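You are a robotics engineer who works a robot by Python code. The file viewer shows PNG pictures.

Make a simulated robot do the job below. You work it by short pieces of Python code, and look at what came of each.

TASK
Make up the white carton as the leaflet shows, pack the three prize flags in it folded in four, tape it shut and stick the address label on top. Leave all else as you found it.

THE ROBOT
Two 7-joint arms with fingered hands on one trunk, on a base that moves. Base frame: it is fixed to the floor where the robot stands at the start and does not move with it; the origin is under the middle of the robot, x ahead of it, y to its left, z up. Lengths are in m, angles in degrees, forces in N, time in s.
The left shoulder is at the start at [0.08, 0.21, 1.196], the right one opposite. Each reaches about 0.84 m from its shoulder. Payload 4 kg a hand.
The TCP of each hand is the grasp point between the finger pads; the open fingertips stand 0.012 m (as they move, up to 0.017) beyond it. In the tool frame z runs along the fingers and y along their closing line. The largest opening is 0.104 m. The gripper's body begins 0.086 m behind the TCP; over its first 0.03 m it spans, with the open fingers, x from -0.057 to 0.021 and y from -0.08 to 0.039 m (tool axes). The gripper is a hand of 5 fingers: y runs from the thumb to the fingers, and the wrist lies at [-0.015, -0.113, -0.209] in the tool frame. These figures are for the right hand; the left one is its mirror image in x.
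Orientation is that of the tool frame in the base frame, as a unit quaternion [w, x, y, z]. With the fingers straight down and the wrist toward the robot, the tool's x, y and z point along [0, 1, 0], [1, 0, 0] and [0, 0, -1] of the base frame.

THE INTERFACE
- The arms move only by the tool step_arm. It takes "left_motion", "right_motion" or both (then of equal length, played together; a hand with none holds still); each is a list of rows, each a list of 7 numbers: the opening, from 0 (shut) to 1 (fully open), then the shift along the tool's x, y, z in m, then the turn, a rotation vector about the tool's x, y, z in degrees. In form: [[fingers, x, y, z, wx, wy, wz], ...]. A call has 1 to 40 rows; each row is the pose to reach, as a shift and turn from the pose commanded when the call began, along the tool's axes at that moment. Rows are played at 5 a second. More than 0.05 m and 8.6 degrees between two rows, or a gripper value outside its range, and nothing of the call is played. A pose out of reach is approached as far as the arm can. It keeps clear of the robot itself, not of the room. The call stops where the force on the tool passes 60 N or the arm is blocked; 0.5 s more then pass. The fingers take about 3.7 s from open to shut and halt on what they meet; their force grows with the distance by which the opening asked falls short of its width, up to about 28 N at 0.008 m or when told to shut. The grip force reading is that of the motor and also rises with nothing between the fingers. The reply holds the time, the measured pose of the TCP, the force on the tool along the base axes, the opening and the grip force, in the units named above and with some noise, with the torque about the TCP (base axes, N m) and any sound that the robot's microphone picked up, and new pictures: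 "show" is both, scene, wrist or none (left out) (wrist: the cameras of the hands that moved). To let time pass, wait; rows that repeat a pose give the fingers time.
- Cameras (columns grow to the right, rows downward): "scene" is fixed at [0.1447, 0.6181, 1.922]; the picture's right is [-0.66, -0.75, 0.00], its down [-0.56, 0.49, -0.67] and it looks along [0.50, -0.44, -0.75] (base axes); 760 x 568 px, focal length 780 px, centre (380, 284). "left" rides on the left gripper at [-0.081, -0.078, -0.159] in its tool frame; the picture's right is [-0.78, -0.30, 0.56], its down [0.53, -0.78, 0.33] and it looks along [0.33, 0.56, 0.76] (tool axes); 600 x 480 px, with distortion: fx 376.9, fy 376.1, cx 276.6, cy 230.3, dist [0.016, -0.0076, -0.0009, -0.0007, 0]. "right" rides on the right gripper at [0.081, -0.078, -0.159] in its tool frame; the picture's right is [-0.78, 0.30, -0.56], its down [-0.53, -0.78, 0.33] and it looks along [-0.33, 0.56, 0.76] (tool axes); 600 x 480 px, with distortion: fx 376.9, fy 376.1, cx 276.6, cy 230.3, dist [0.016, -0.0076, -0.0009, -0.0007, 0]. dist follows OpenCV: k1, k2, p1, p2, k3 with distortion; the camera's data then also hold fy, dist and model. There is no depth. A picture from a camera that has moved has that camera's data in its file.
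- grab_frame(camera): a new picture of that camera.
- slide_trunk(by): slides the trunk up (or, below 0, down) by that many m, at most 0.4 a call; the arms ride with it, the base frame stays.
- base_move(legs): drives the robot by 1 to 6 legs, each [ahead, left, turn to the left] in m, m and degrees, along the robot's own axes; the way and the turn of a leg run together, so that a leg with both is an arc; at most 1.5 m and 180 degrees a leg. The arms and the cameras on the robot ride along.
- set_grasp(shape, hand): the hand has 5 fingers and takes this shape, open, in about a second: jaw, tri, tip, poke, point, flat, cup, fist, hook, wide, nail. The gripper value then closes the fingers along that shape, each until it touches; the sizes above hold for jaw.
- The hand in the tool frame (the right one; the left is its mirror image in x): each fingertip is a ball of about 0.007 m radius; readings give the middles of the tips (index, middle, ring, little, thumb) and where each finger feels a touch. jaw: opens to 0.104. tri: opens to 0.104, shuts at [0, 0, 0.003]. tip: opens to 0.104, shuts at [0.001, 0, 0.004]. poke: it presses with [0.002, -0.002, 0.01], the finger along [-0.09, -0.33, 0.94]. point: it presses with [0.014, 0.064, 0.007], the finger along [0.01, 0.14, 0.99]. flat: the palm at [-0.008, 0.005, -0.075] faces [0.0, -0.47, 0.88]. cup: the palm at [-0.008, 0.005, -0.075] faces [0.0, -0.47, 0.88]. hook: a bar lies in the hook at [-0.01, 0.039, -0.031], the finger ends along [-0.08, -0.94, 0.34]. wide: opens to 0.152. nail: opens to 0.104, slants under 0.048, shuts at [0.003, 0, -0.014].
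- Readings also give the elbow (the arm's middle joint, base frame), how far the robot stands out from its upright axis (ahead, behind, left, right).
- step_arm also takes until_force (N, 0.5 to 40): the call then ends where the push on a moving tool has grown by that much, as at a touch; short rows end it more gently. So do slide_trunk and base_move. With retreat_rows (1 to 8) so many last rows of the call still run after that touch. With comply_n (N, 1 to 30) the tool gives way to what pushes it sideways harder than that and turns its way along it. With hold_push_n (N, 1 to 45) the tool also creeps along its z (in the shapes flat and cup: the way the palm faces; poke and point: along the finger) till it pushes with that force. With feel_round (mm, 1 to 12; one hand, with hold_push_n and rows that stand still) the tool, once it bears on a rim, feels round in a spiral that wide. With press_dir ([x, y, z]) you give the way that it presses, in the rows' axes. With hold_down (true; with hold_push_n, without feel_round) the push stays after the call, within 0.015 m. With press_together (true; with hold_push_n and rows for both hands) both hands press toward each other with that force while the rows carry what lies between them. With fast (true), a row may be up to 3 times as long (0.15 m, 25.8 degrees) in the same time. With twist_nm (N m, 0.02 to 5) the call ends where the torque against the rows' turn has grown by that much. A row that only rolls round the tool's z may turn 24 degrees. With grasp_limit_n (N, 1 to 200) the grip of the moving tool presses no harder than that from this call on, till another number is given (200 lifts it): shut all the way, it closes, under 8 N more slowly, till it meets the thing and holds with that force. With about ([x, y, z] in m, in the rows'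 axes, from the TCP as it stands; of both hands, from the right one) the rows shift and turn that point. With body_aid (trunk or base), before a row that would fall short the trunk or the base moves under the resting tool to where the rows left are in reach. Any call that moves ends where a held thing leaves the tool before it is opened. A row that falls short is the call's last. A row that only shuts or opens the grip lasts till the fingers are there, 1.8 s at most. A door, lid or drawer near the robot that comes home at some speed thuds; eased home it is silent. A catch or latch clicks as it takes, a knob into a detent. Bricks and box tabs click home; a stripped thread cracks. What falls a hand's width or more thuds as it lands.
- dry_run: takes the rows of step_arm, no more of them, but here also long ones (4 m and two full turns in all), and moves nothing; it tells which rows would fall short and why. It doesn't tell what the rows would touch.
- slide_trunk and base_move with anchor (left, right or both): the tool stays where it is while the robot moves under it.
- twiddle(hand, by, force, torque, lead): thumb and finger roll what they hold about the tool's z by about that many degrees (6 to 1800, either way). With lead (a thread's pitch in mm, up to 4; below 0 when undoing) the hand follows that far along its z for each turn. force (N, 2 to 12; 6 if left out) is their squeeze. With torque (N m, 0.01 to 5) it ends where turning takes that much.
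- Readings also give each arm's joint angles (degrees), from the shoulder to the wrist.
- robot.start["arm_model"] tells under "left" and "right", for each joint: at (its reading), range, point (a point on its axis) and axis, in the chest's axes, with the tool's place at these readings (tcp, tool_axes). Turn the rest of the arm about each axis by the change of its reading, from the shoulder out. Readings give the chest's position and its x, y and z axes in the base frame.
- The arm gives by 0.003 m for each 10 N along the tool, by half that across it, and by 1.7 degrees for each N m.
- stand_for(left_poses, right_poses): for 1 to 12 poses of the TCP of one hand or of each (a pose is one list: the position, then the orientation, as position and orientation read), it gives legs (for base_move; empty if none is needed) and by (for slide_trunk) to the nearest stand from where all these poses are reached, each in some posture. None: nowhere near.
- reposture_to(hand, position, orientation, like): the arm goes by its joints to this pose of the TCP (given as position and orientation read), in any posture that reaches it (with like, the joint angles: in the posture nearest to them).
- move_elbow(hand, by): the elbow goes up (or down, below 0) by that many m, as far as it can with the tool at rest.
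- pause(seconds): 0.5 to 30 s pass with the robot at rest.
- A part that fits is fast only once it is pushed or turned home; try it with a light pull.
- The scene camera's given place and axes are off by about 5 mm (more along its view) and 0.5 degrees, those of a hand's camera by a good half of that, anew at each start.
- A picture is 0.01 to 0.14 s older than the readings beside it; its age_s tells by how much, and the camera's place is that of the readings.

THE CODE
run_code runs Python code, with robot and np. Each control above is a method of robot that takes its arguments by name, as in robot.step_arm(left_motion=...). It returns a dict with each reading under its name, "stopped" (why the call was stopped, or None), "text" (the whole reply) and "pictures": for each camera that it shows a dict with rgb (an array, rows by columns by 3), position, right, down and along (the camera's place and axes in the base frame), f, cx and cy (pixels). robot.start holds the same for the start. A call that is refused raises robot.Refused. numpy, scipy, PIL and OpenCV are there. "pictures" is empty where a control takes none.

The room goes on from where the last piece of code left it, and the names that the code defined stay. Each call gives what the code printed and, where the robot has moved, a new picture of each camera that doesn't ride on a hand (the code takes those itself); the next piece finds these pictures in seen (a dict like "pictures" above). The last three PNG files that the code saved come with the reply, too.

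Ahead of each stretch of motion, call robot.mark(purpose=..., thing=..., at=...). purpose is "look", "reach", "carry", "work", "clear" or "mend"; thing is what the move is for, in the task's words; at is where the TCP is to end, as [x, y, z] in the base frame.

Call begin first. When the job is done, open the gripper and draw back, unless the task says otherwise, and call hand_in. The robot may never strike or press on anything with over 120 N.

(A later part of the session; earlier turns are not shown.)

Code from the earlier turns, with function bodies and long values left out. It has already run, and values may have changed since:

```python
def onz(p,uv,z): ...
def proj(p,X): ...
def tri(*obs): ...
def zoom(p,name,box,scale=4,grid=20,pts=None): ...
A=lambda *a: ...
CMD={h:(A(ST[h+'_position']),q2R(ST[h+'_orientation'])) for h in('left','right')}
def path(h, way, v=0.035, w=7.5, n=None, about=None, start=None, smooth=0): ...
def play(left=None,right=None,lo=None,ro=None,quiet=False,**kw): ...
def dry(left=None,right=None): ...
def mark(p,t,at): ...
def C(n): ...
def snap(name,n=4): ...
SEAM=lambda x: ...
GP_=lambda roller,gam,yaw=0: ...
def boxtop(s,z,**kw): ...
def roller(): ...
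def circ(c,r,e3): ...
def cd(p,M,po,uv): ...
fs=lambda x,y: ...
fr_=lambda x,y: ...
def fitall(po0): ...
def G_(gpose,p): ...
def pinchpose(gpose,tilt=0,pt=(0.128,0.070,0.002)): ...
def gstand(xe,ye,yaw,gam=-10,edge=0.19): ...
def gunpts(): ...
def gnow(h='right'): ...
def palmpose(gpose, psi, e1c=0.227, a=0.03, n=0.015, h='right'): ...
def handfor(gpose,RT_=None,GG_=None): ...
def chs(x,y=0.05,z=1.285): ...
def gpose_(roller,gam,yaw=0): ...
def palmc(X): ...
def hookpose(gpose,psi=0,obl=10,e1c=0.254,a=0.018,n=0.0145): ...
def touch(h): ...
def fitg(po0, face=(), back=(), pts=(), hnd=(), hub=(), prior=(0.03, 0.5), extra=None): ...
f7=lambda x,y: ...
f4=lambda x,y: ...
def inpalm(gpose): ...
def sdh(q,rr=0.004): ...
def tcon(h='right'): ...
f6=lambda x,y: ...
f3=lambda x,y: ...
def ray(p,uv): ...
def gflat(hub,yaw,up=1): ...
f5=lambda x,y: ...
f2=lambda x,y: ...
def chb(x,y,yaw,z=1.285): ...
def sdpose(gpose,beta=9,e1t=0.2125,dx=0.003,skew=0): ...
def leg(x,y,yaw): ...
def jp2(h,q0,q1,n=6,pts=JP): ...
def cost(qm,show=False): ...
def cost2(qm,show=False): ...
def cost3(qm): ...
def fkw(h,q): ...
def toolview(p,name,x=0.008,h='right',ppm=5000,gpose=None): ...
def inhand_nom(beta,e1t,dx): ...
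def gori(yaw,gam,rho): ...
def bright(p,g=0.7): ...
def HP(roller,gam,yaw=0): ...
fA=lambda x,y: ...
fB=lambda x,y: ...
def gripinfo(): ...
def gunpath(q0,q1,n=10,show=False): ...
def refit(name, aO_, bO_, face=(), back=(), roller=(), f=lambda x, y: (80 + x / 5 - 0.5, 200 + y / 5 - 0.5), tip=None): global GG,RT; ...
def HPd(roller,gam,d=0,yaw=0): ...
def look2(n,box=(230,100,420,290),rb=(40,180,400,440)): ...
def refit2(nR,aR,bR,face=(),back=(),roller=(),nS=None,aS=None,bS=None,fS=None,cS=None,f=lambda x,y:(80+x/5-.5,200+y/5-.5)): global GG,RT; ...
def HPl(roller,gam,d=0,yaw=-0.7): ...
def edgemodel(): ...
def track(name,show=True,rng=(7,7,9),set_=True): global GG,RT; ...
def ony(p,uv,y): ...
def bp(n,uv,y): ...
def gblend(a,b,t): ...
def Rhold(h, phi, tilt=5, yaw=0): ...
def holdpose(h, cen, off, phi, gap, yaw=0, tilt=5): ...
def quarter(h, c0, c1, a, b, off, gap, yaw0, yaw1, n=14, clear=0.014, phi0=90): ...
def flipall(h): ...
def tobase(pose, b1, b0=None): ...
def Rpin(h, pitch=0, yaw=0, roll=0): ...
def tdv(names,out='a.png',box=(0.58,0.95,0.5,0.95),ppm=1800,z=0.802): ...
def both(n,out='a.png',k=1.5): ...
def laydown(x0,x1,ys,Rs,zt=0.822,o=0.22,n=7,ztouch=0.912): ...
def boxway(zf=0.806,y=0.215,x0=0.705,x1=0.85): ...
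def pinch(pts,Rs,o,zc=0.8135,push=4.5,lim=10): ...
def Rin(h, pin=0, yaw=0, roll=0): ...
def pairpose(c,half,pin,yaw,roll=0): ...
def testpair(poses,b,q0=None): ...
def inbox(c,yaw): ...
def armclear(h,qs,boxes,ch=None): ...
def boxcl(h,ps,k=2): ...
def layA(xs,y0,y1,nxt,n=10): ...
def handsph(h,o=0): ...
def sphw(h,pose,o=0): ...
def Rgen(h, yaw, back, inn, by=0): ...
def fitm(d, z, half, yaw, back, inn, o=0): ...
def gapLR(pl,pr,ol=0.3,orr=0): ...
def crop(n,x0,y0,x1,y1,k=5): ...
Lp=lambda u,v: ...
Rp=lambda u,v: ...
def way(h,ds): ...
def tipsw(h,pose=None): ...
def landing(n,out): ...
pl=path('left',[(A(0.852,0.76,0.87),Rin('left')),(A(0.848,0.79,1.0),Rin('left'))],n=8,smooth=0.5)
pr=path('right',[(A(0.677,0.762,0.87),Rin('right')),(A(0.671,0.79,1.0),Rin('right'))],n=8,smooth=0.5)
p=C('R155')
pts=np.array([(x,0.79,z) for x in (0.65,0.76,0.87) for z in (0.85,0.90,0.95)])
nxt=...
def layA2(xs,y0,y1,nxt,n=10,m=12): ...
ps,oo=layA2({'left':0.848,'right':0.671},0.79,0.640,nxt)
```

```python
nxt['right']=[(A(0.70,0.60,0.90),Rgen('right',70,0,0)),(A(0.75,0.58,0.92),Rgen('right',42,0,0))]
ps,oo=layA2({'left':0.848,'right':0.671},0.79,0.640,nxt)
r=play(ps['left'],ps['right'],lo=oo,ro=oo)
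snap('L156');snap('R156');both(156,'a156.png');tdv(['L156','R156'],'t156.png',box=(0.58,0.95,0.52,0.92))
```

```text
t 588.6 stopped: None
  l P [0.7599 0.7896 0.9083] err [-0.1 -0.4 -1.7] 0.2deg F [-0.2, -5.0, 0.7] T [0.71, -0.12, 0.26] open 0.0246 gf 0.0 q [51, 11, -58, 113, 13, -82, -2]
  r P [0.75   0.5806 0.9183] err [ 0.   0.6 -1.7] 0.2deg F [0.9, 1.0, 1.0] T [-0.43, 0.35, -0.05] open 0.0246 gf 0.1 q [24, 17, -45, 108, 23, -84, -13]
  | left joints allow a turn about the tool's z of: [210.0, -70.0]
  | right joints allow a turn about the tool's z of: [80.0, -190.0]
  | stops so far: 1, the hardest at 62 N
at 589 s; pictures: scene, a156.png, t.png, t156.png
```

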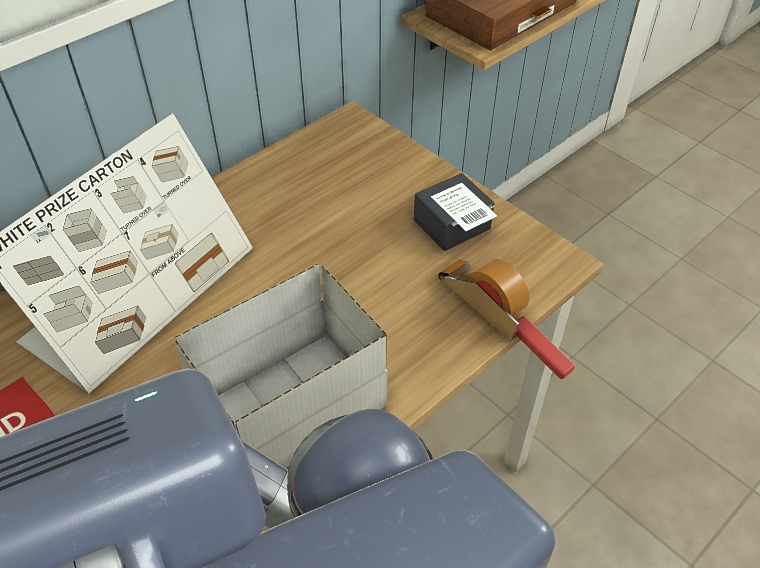

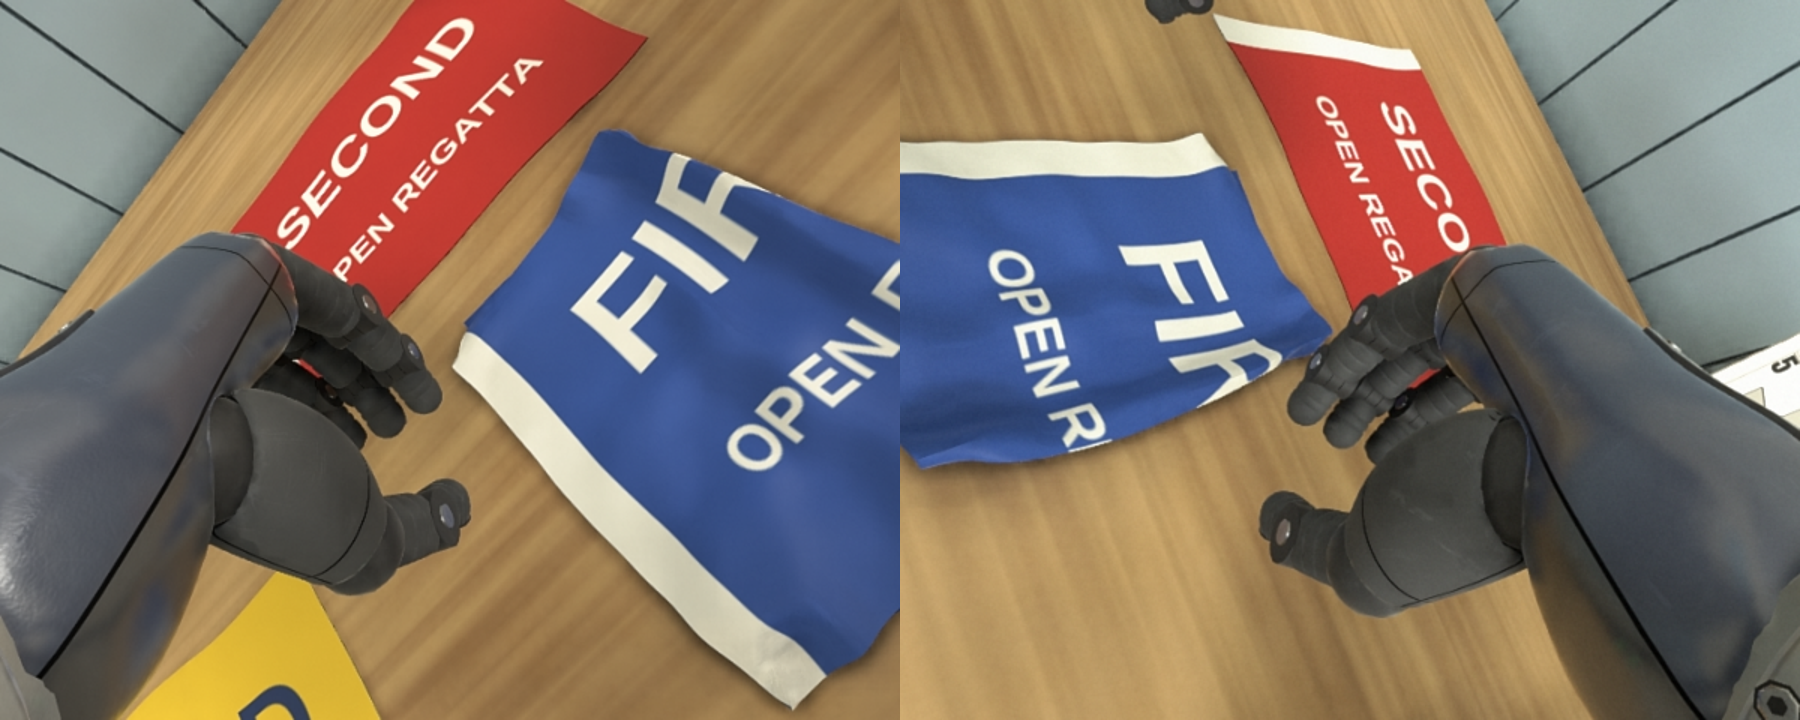

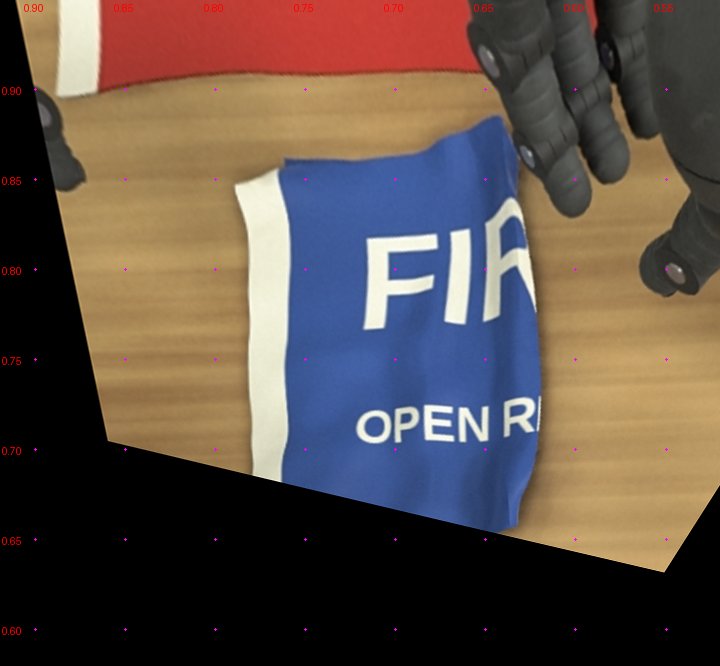

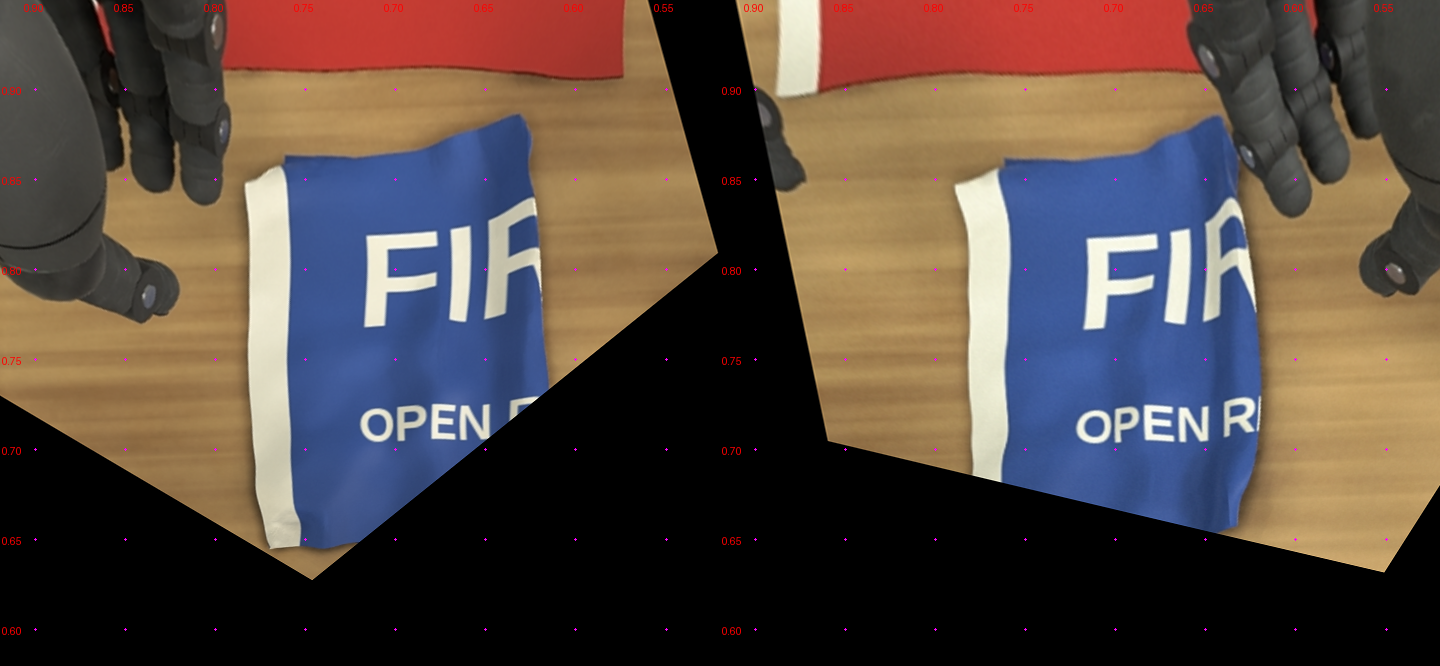

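```python
for sp in (0.10,0.105,0.11):
    print(sp,[(yw,gapLR((A(0.75,0.64+sp,0.8135),Rgen('left',yl,0,0)),(A(0.76,0.64,0.8135),Rgen('right',yw,0,0)),0,0.33)) for yl,yw in((35,35),(40,35),(40,40),(45,40),(45,45),(50,35))])
mark('reach','blue prize flag',[0.752,0.742,0.8135])
RL=Rgen('left',5,0,0)
pl=path('left',[(A(0.753,0.748,0.865),RL),(A(0.752,0.742,0.836),RL)],smooth=0.4)
print([gapLR(a,CMD['right'],0.38,0.22) for a in pl]);dry(pl)
r=play(pl,lo=0.38,quiet=True)
r=pinch({'left':(0.752,0.742)},{'left':RL},0.38)
snap('L157');snap('R157');both(157,'a157.png')
```

```text
0.1 [(35, np.float64(0.016)), (35, np.float64(0.024)), (40, np.float64(0.022)), (40, np.float64(0.022)), (45, np.float64(0.02)), (35, np.float64(0.024))]
0.105 [(35, np.float64(0.021)), (35, np.float64(0.029)), (40, np.float64(0.027)), (40, np.float64(0.027)), (45, np.float64(0.025)), (35, np.float64(0.028))]
0.11 [(35, np.float64(0.026)), (35, np.float64(0.034)), (40, np.float64(0.032)), (40, np.float64(0.032)), (45, np.float64(0.03)), (35, np.float64(0.033))]
[np.float64(0.08), np.float64(0.065), np.float64(0.076)]
every row is in reach
left fingertips at the last pose, as now bent (base frame): [[0.77, 0.735, 0.829], [0.772, 0.752, 0.83], [0.773, 0.767, 0.833], [0.777, 0.783, 0.845], [0.732, 0.744, 0.83]]
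t 593.4 stopped: None
  l P [0.7524 0.7413 0.8142] err [ 0.4 -0.7  0.7] 0.4deg F [-0.6, -1.5, 4.6] T [0.01, 0.0, -0.11] open 0.0 gf 9.7 q [47, -4, -59, 102, -9, -62, 7]
  | left_mean force: [-0.68, -1.54, 4.96]
  | right_mean force: [0.74, 0.18, -0.47]
  | left joints allow a turn about the tool's z of: [210.0, -80.0]
  | stops so far: 1, the hardest at 62 N
left [[-0.0058, 0.0027, 0.0039], [0.0103, 0.0019, 0.0039], [0.0281, -0.0013, -0.0006], [0.0424, 0.0004, -0.011], [0.0002, -0.0101, 0.0041]]
at 594 s; pictures: scene, a157.png
```

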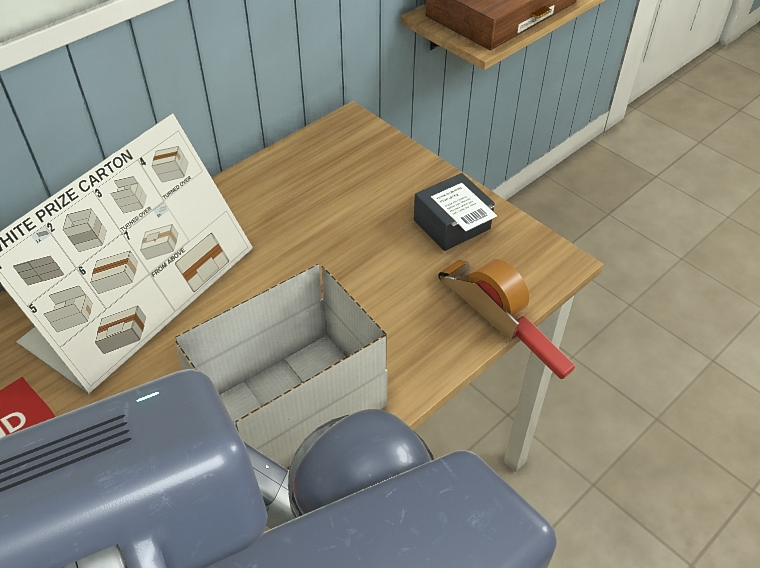

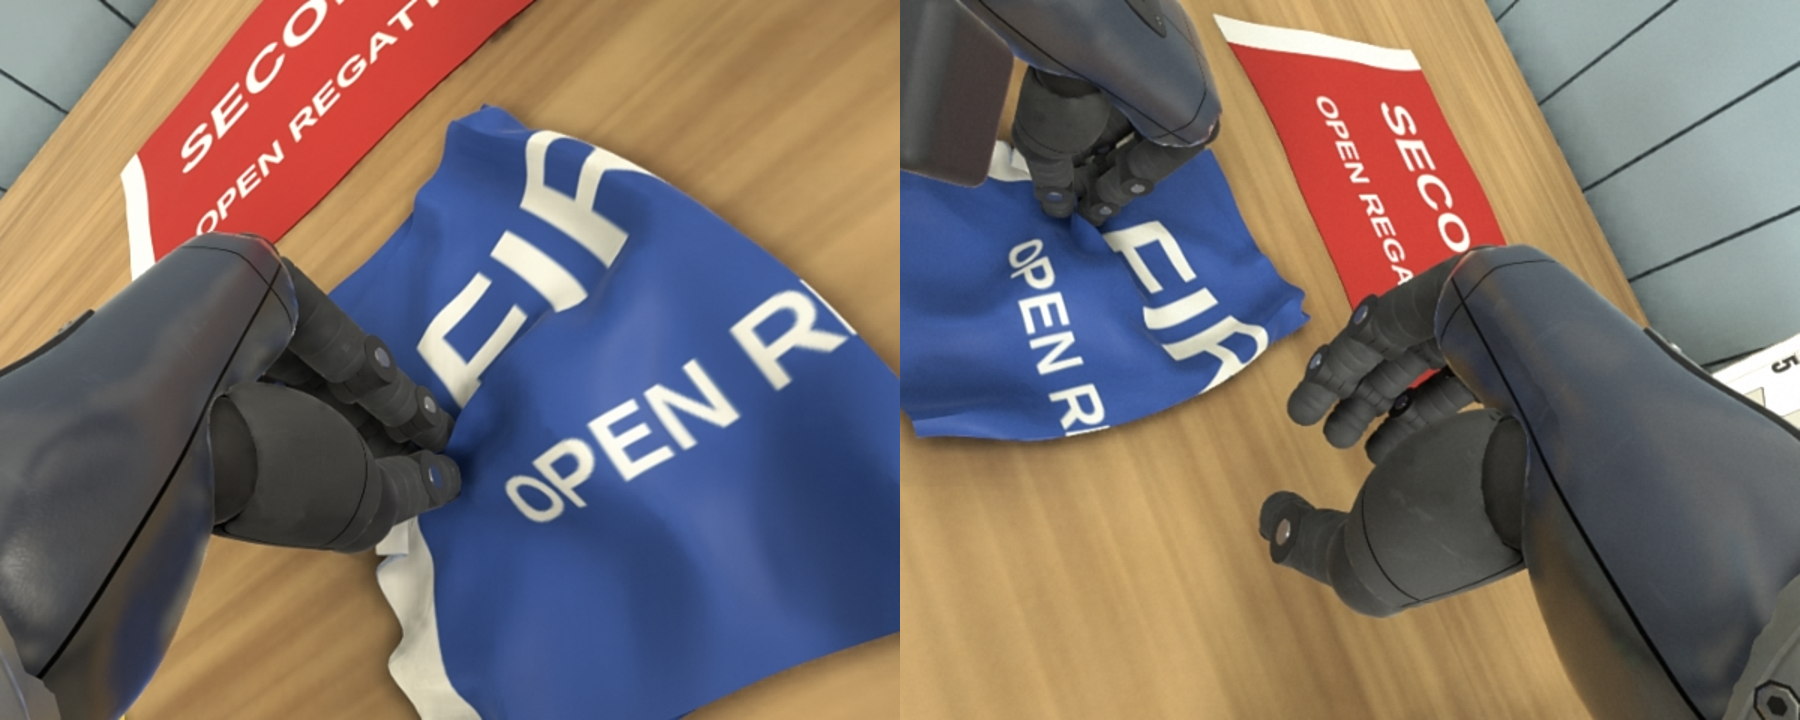

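```python
tdv(['L157','R157'],'t157.png',box=(0.62,0.92,0.58,0.85),ppm=2600)
for uv in (((585,305),(1150,325)),((545,130),(1258,328)),((850,320),(1102,430))):
    print(tri((C('L157'),(uv[0][0]/1.5,uv[0][1]/1.5)),(C('R157'),((uv[1][0]-900)/1.5,uv[1][1]/1.5))))
```

```text
(array([0.7677, 0.671 , 0.8011]), [0.001, 0.001])
(array([0.8072, 0.6472, 0.8353]), [0.0011, 0.0011])
(array([0.7186, 0.6246, 0.8127]), [0.0052, 0.0052])
at 594 s; pictures: t.png, t157.png
```

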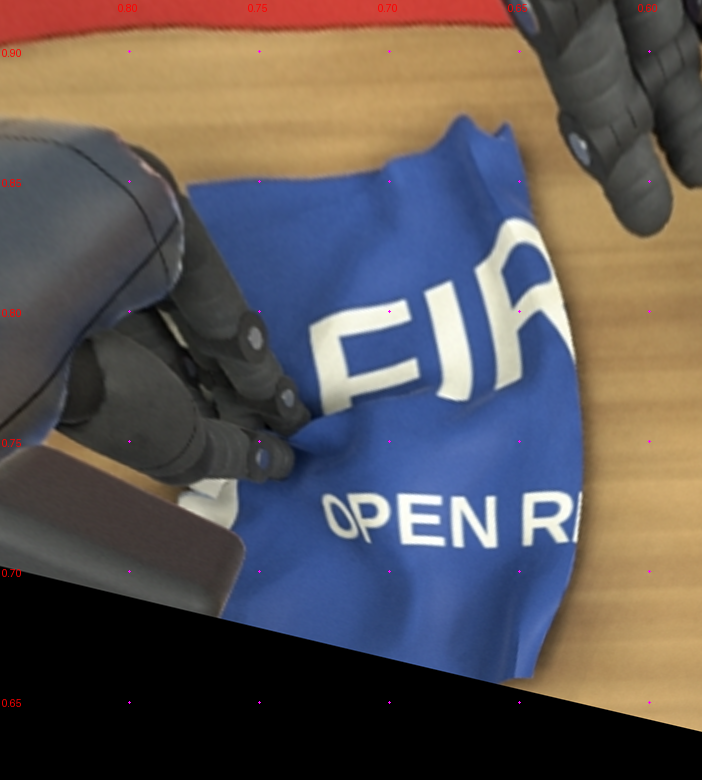

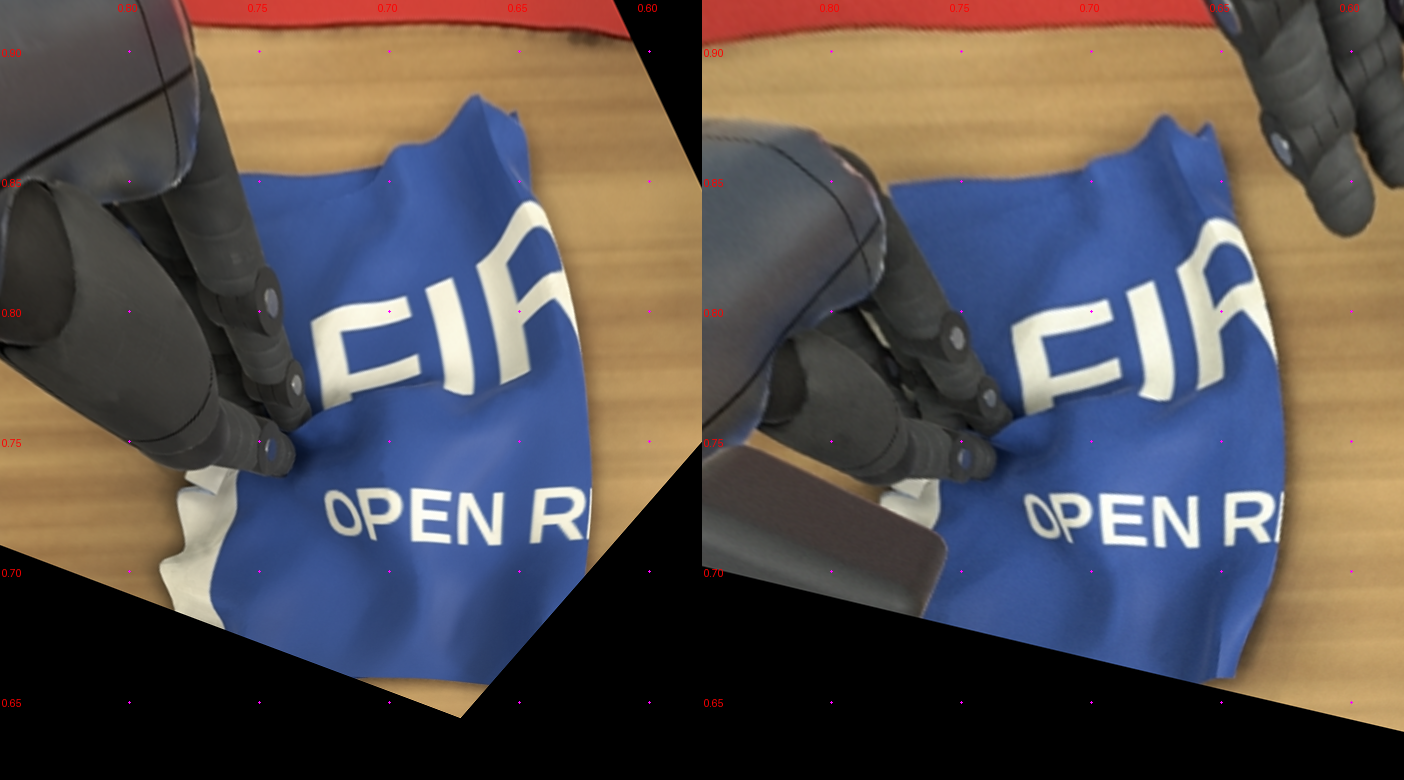

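```python
mark('reach','blue prize flag',[0.761,0.646,0.8135])
RR=Rgen('right',35,0,0);RL2=Rgen('left',40,0,0)
pl=path('left',[(A(0.752,0.742,0.819),RL2)],n=6)
pr=path('right',[(A(0.757,0.615,0.885),Rgen('right',38,0,0)),(A(0.761,0.646,0.84),RR)],n=6,smooth=0.4)
print([gapLR(a,b,0,0.33) for a,b in zip(pl,pr)],gapLR(pl[-1],(A(0.761,0.646,0.8135),RR),0,0.33));dry(pl,pr)
r=play(pl,pr,lo=0,ro=0.33)
snap('L158');snap('R158');landing(158,'a158.png')
```

```text
[np.float64(0.077), np.float64(0.063), np.float64(0.05), np.float64(0.039), np.float64(0.03), np.float64(0.021)] 0.02
every row is in reach
left fingertips at the last pose, as now bent (base frame): [[0.75, 0.736, 0.812], [0.76, 0.751, 0.812], [0.768, 0.764, 0.816], [0.78, 0.775, 0.828], [0.744, 0.749, 0.812]]
right fingertips at the last pose, as now bent (base frame): [[0.772, 0.662, 0.835], [0.783, 0.649, 0.835], [0.793, 0.635, 0.839], [0.803, 0.624, 0.851], [0.745, 0.635, 0.836]]
t 596.0 stopped: None
  l P [0.7515 0.7424 0.8166] err [-0.5  0.4 -2.4] 0.6deg F [-0.7, -1.7, -0.1] T [0.16, -0.3, 0.15] open 0.0 gf 9.9 q [47, 4, -53, 98, 24, -70, -34]
  r P [0.7618 0.6465 0.8393] err [ 0.8  0.5 -0.7] 0.3deg F [0.0, -1.2, 0.9] T [-0.08, 0.15, 0.12] open 0.0354 gf 0.0 q [12, 15, -48, 93, 10, -67, 2]
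  | left joints allow a turn about the tool's z of: [180.0, -90.0]
  | right joints allow a turn about the tool's z of: [180.0, -180.0]
  | stops so far: 1, the hardest at 62 N
at 596 s; pictures: scene, a158.png
```

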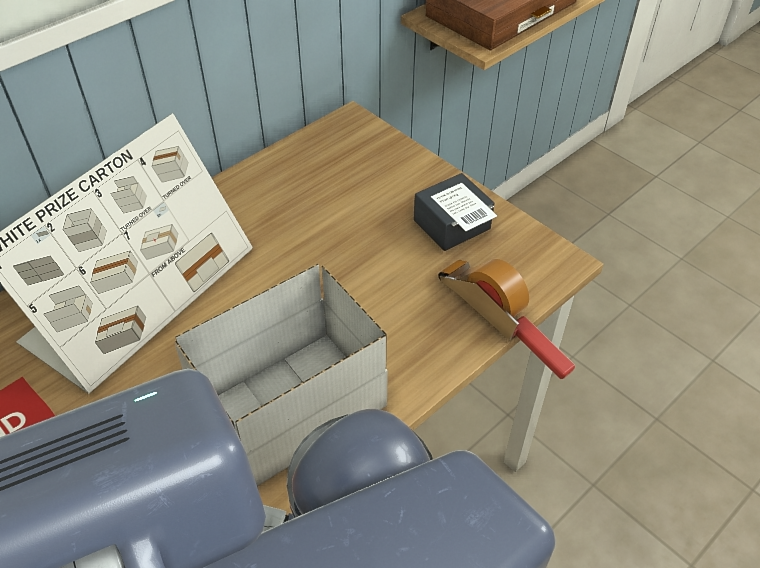

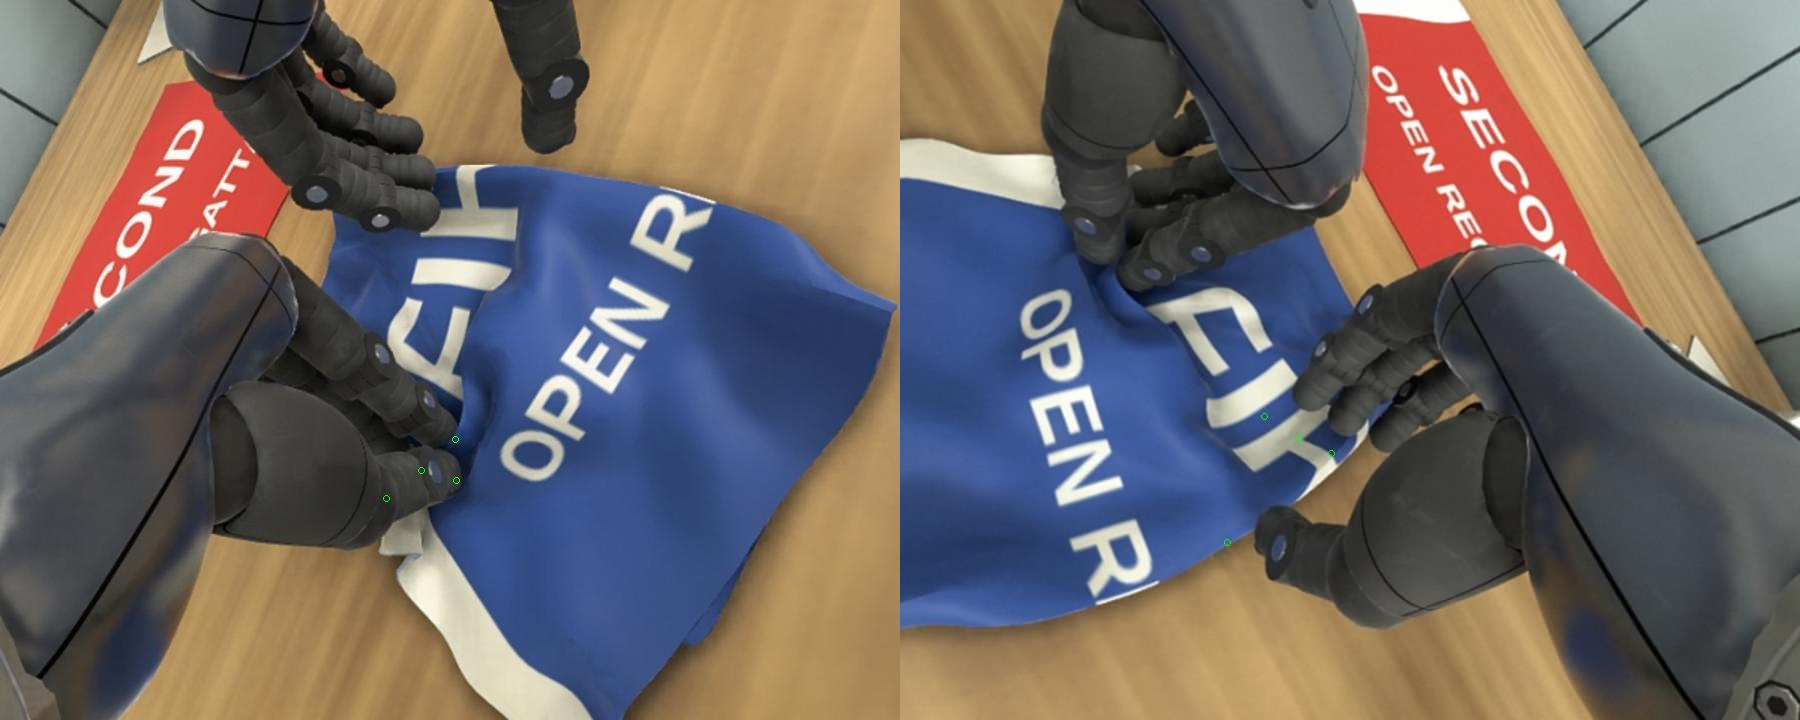

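```python
r=pinch({'right':(0.756,0.648)},{'right':RR},0.33)
snap('L159');snap('R159');both(159,'a159.png')
```

```text
t 599.9 stopped: None
  r P [0.7564 0.6486 0.8142] err [0.4 0.6 0.7] 0.3deg F [1.0, -0.9, 4.1] T [0.0, 0.15, 0.08] open 0.0 gf 9.9 q [13, 13, -49, 91, 9, -62, 1]
  | left_mean force: [-0.1, -1.93, 0.14]
  | right_mean force: [0.84, 0.32, 4.69]
  | right joints allow a turn about the tool's z of: [90.0, -170.0]
  | stops so far: 1, the hardest at 62 N
right [[0.0062, 0.0058, 0.0054], [-0.0117, 0.0038, 0.0044], [-0.0282, 0.0007, -0.0001], [-0.0427, 0.001, -0.0121], [-0.0002, -0.0088, 0.0041]]
at 600 s; pictures: scene, a159.png
```

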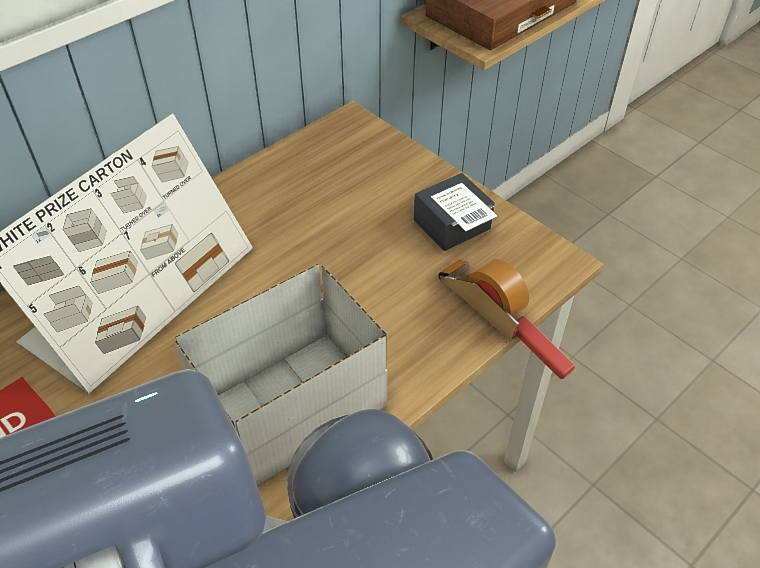

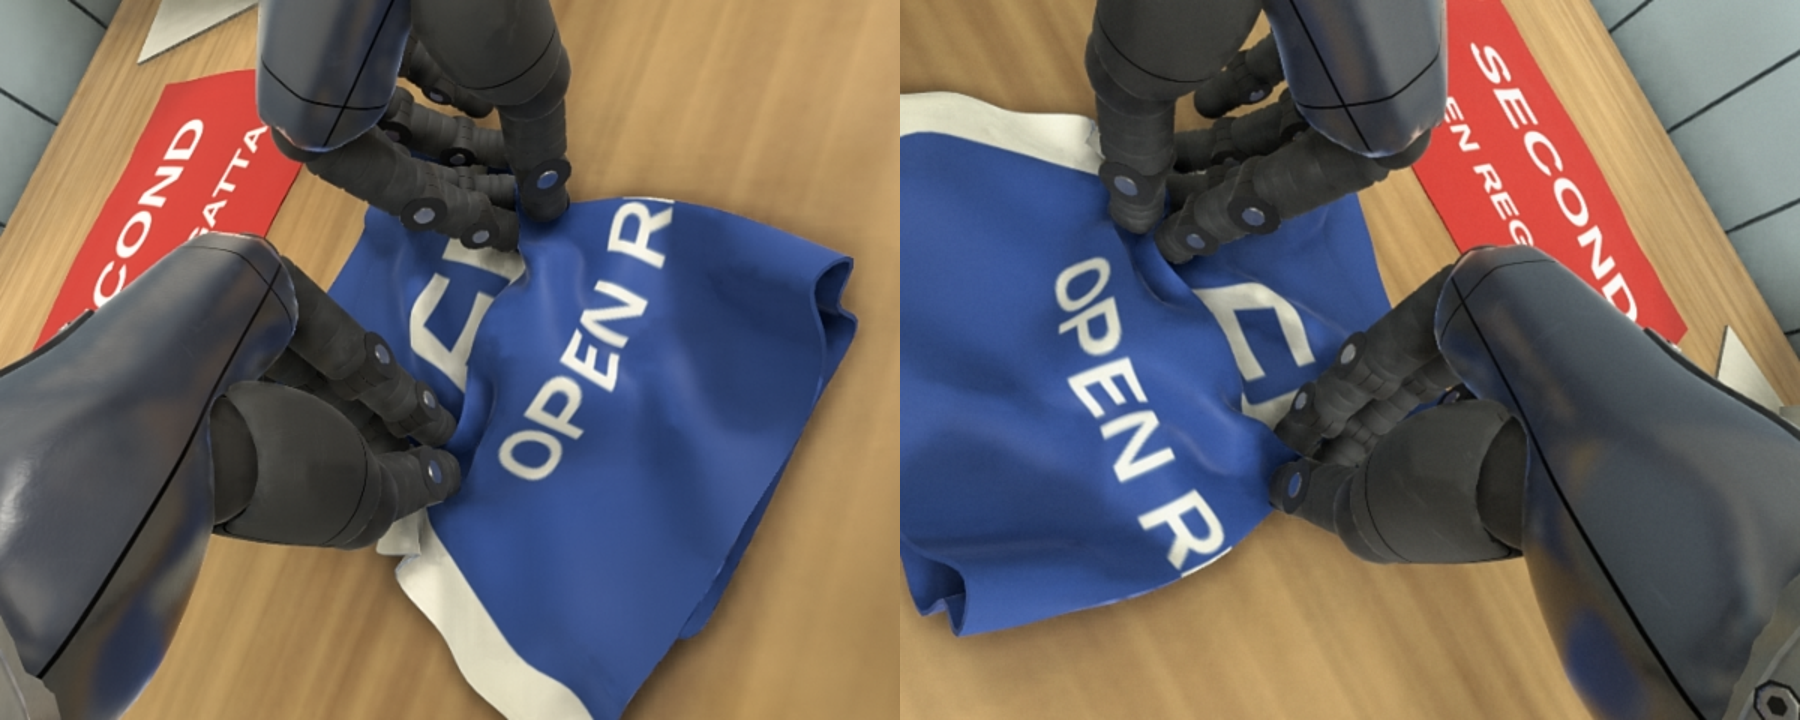

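```python
mark('work','blue prize flag',[0.754,0.695,0.87])
pl=path('left',[(A(0.753,0.747,0.872),RL2)],n=4);pr=path('right',[(A(0.755,0.645,0.872),Rgen('right',38,0,0))],n=4)
r=play(pl,pr,lo=0,ro=0)
snap('L160');snap('R160');both(160,'a160.png')
```

```text
t 601.1 stopped: None
  l P [0.7526 0.7476 0.8694] err [-0.4  0.6 -2.6] 0.4deg F [1.7, -2.6, 0.3] T [0.18, 0.33, -0.02] open 0.0 gf 10.1 q [45, 10, -52, 105, 26, -79, -28]
  r P [0.7549 0.6456 0.8709] err [-0.1  0.6 -1.1] 0.2deg F [-1.5, 1.2, -1.7] T [-0.1, -0.26, -0.25] open 0.0 gf 10.2 q [12, 17, -47, 98, 13, -73, 0]
  | left joints allow a turn about the tool's z of: [180.0, -100.0]
  | right joints allow a turn about the tool's z of: [90.0, -180.0]
  | stops so far: 1, the hardest at 62 N
at 601 s; pictures: scene, a160.png
```

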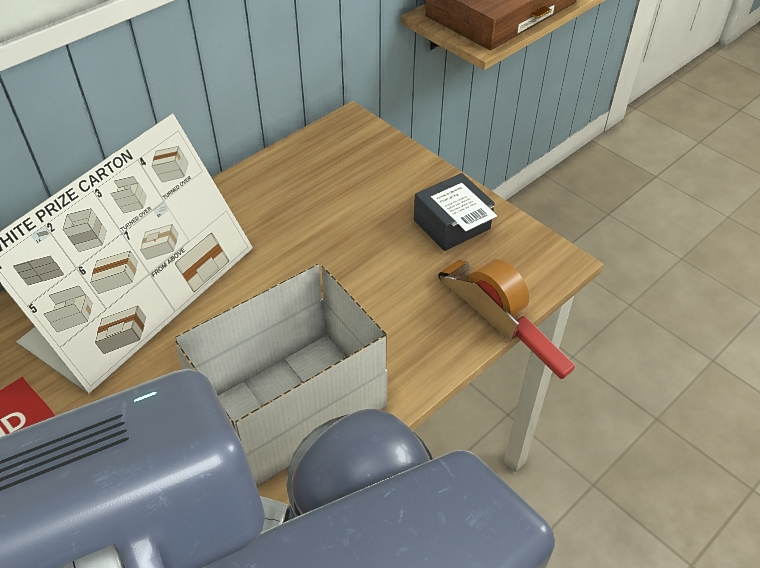

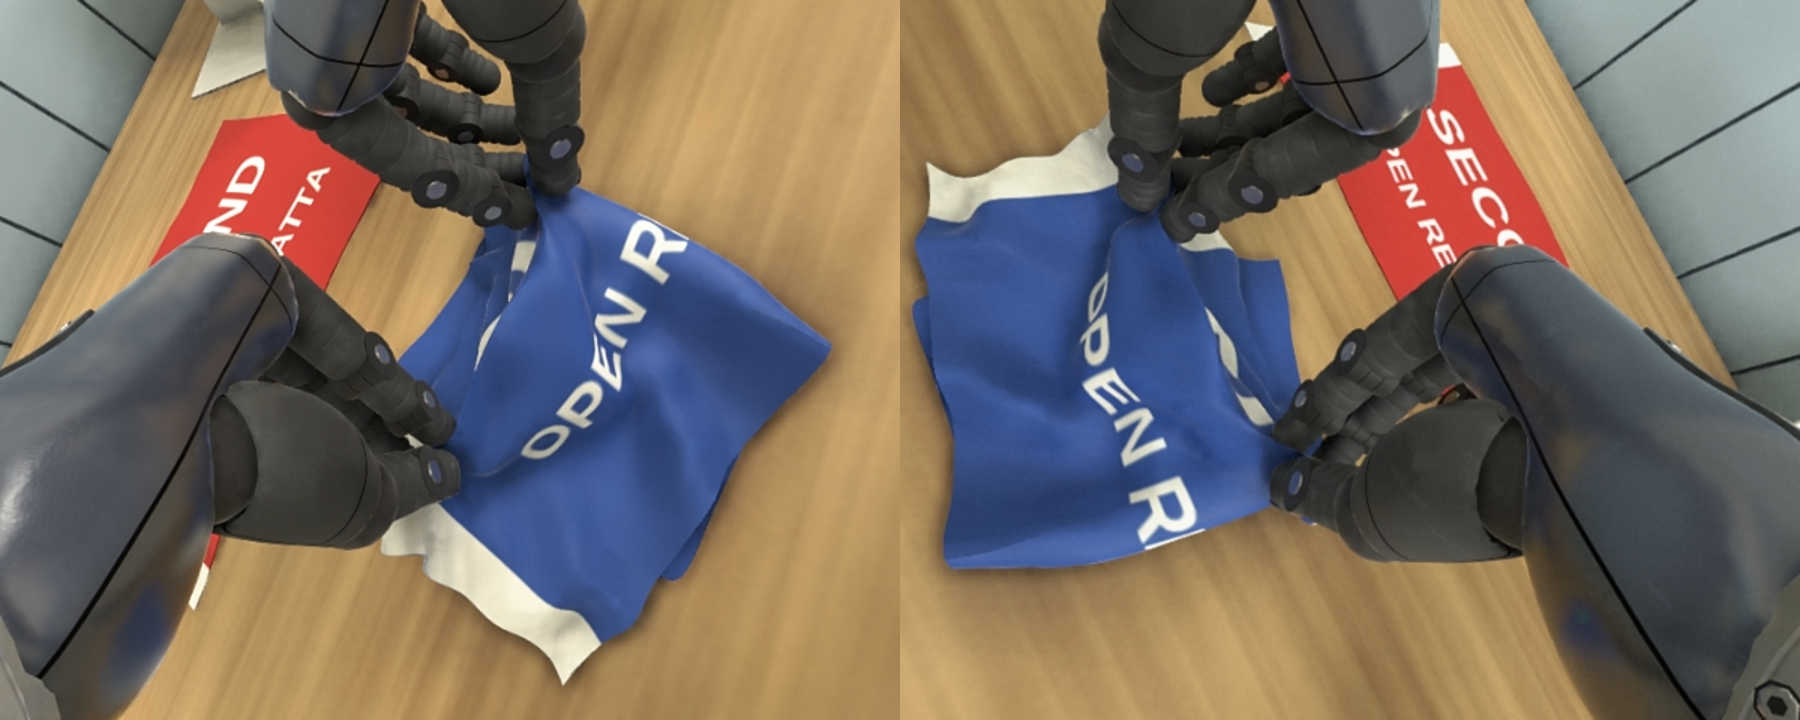

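```python
print(onz(C('R160'),((1281-900)/1.5,260/1.5),0.801),onz(C('R160'),((914-900)/1.5,299/1.5),0.801),onz(C('L160'),(675/1.5,580/1.5),0.801),onz(C('L159'),(688/1.5,638/1.5),0.801))
tdv(['L160','R160'],'t160.png',box=(0.62,0.92,0.58,0.85),ppm=2600)
```

```text
[0.8413 0.7365 0.801 ] [0.6804 0.7547 0.801 ] [0.6808 0.7537 0.801 ] [0.6632 0.7558 0.801 ]
at 601 s; pictures: t.png, t160.png
```

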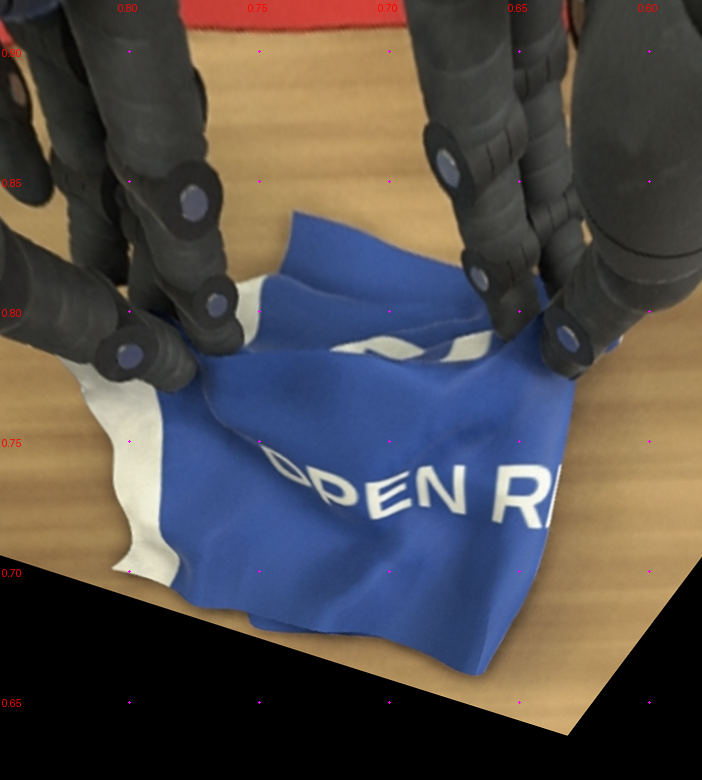

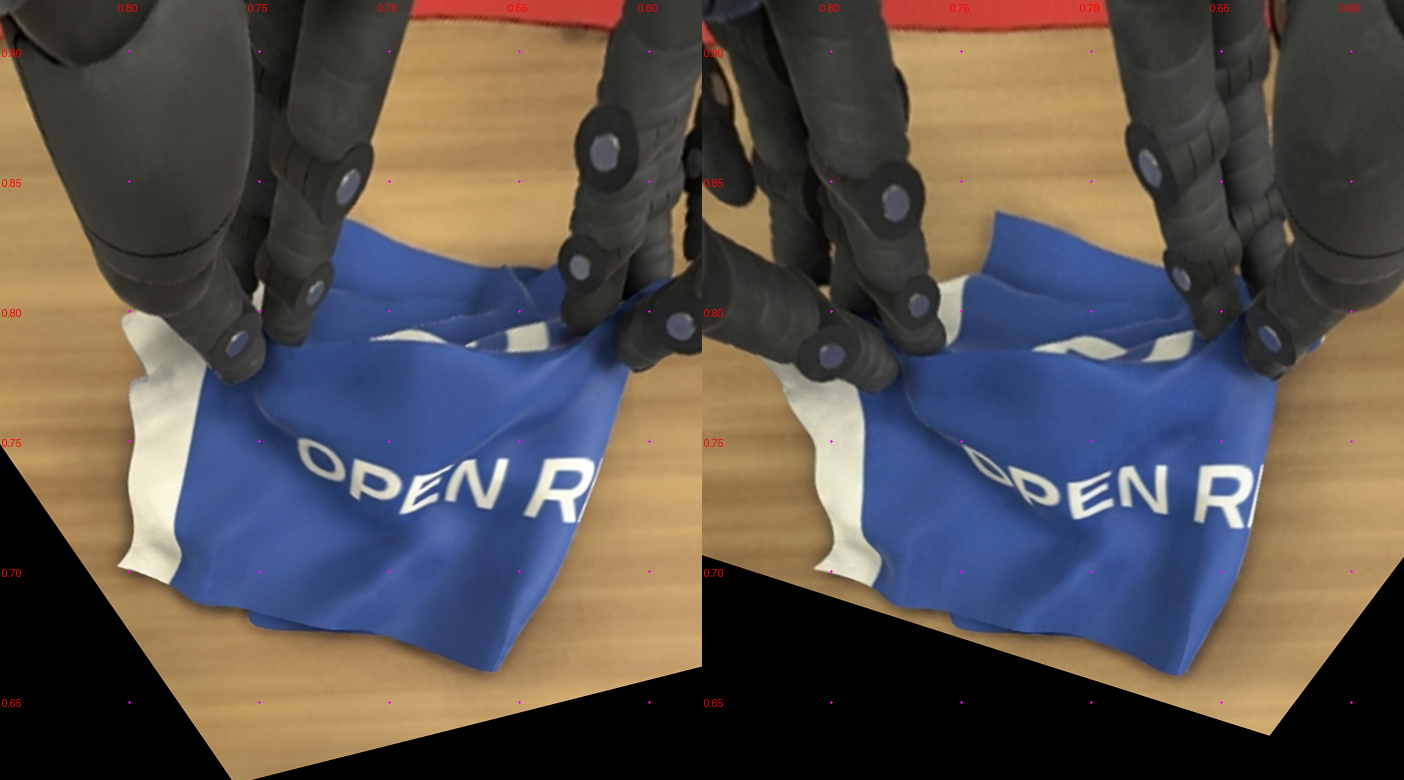

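```python
mark('work','blue prize flag',[0.754,0.695,0.905])
pl=path('left',[(A(0.753,0.748,0.905),RL2)],n=3);pr=path('right',[(A(0.755,0.644,0.905),Rgen('right',40,0,0))],n=3)
r=play(pl,pr,lo=0,ro=0)
snap('L161');snap('R161');both(161,'a161.png');tdv(['L161','R161'],'t161.png',box=(0.62,0.92,0.58,0.85),ppm=2600)
```

```text
t 602.2 stopped: None
  l P [0.7524 0.7482 0.9026] err [-0.6  0.2 -2.4] 0.5deg F [1.8, -4.0, -0.8] T [0.32, 0.19, 0.01] open 0.0 gf 9.7 q [45, 15, -53, 108, 29, -83, -22]
  r P [0.7547 0.6449 0.9037] err [-0.3  0.9 -1.3] 0.3deg F [-0.2, 2.0, -1.1] T [-0.17, 0.01, -0.22] open 0.0 gf 9.8 q [11, 21, -46, 101, 16, -79, 0]
  | left joints allow a turn about the tool's z of: [190.0, -90.0]
  | right joints allow a turn about the tool's z of: [80.0, -190.0]
  | stops so far: 1, the hardest at 62 N
at 602 s; pictures: scene, a161.png, t.png, t161.png
```

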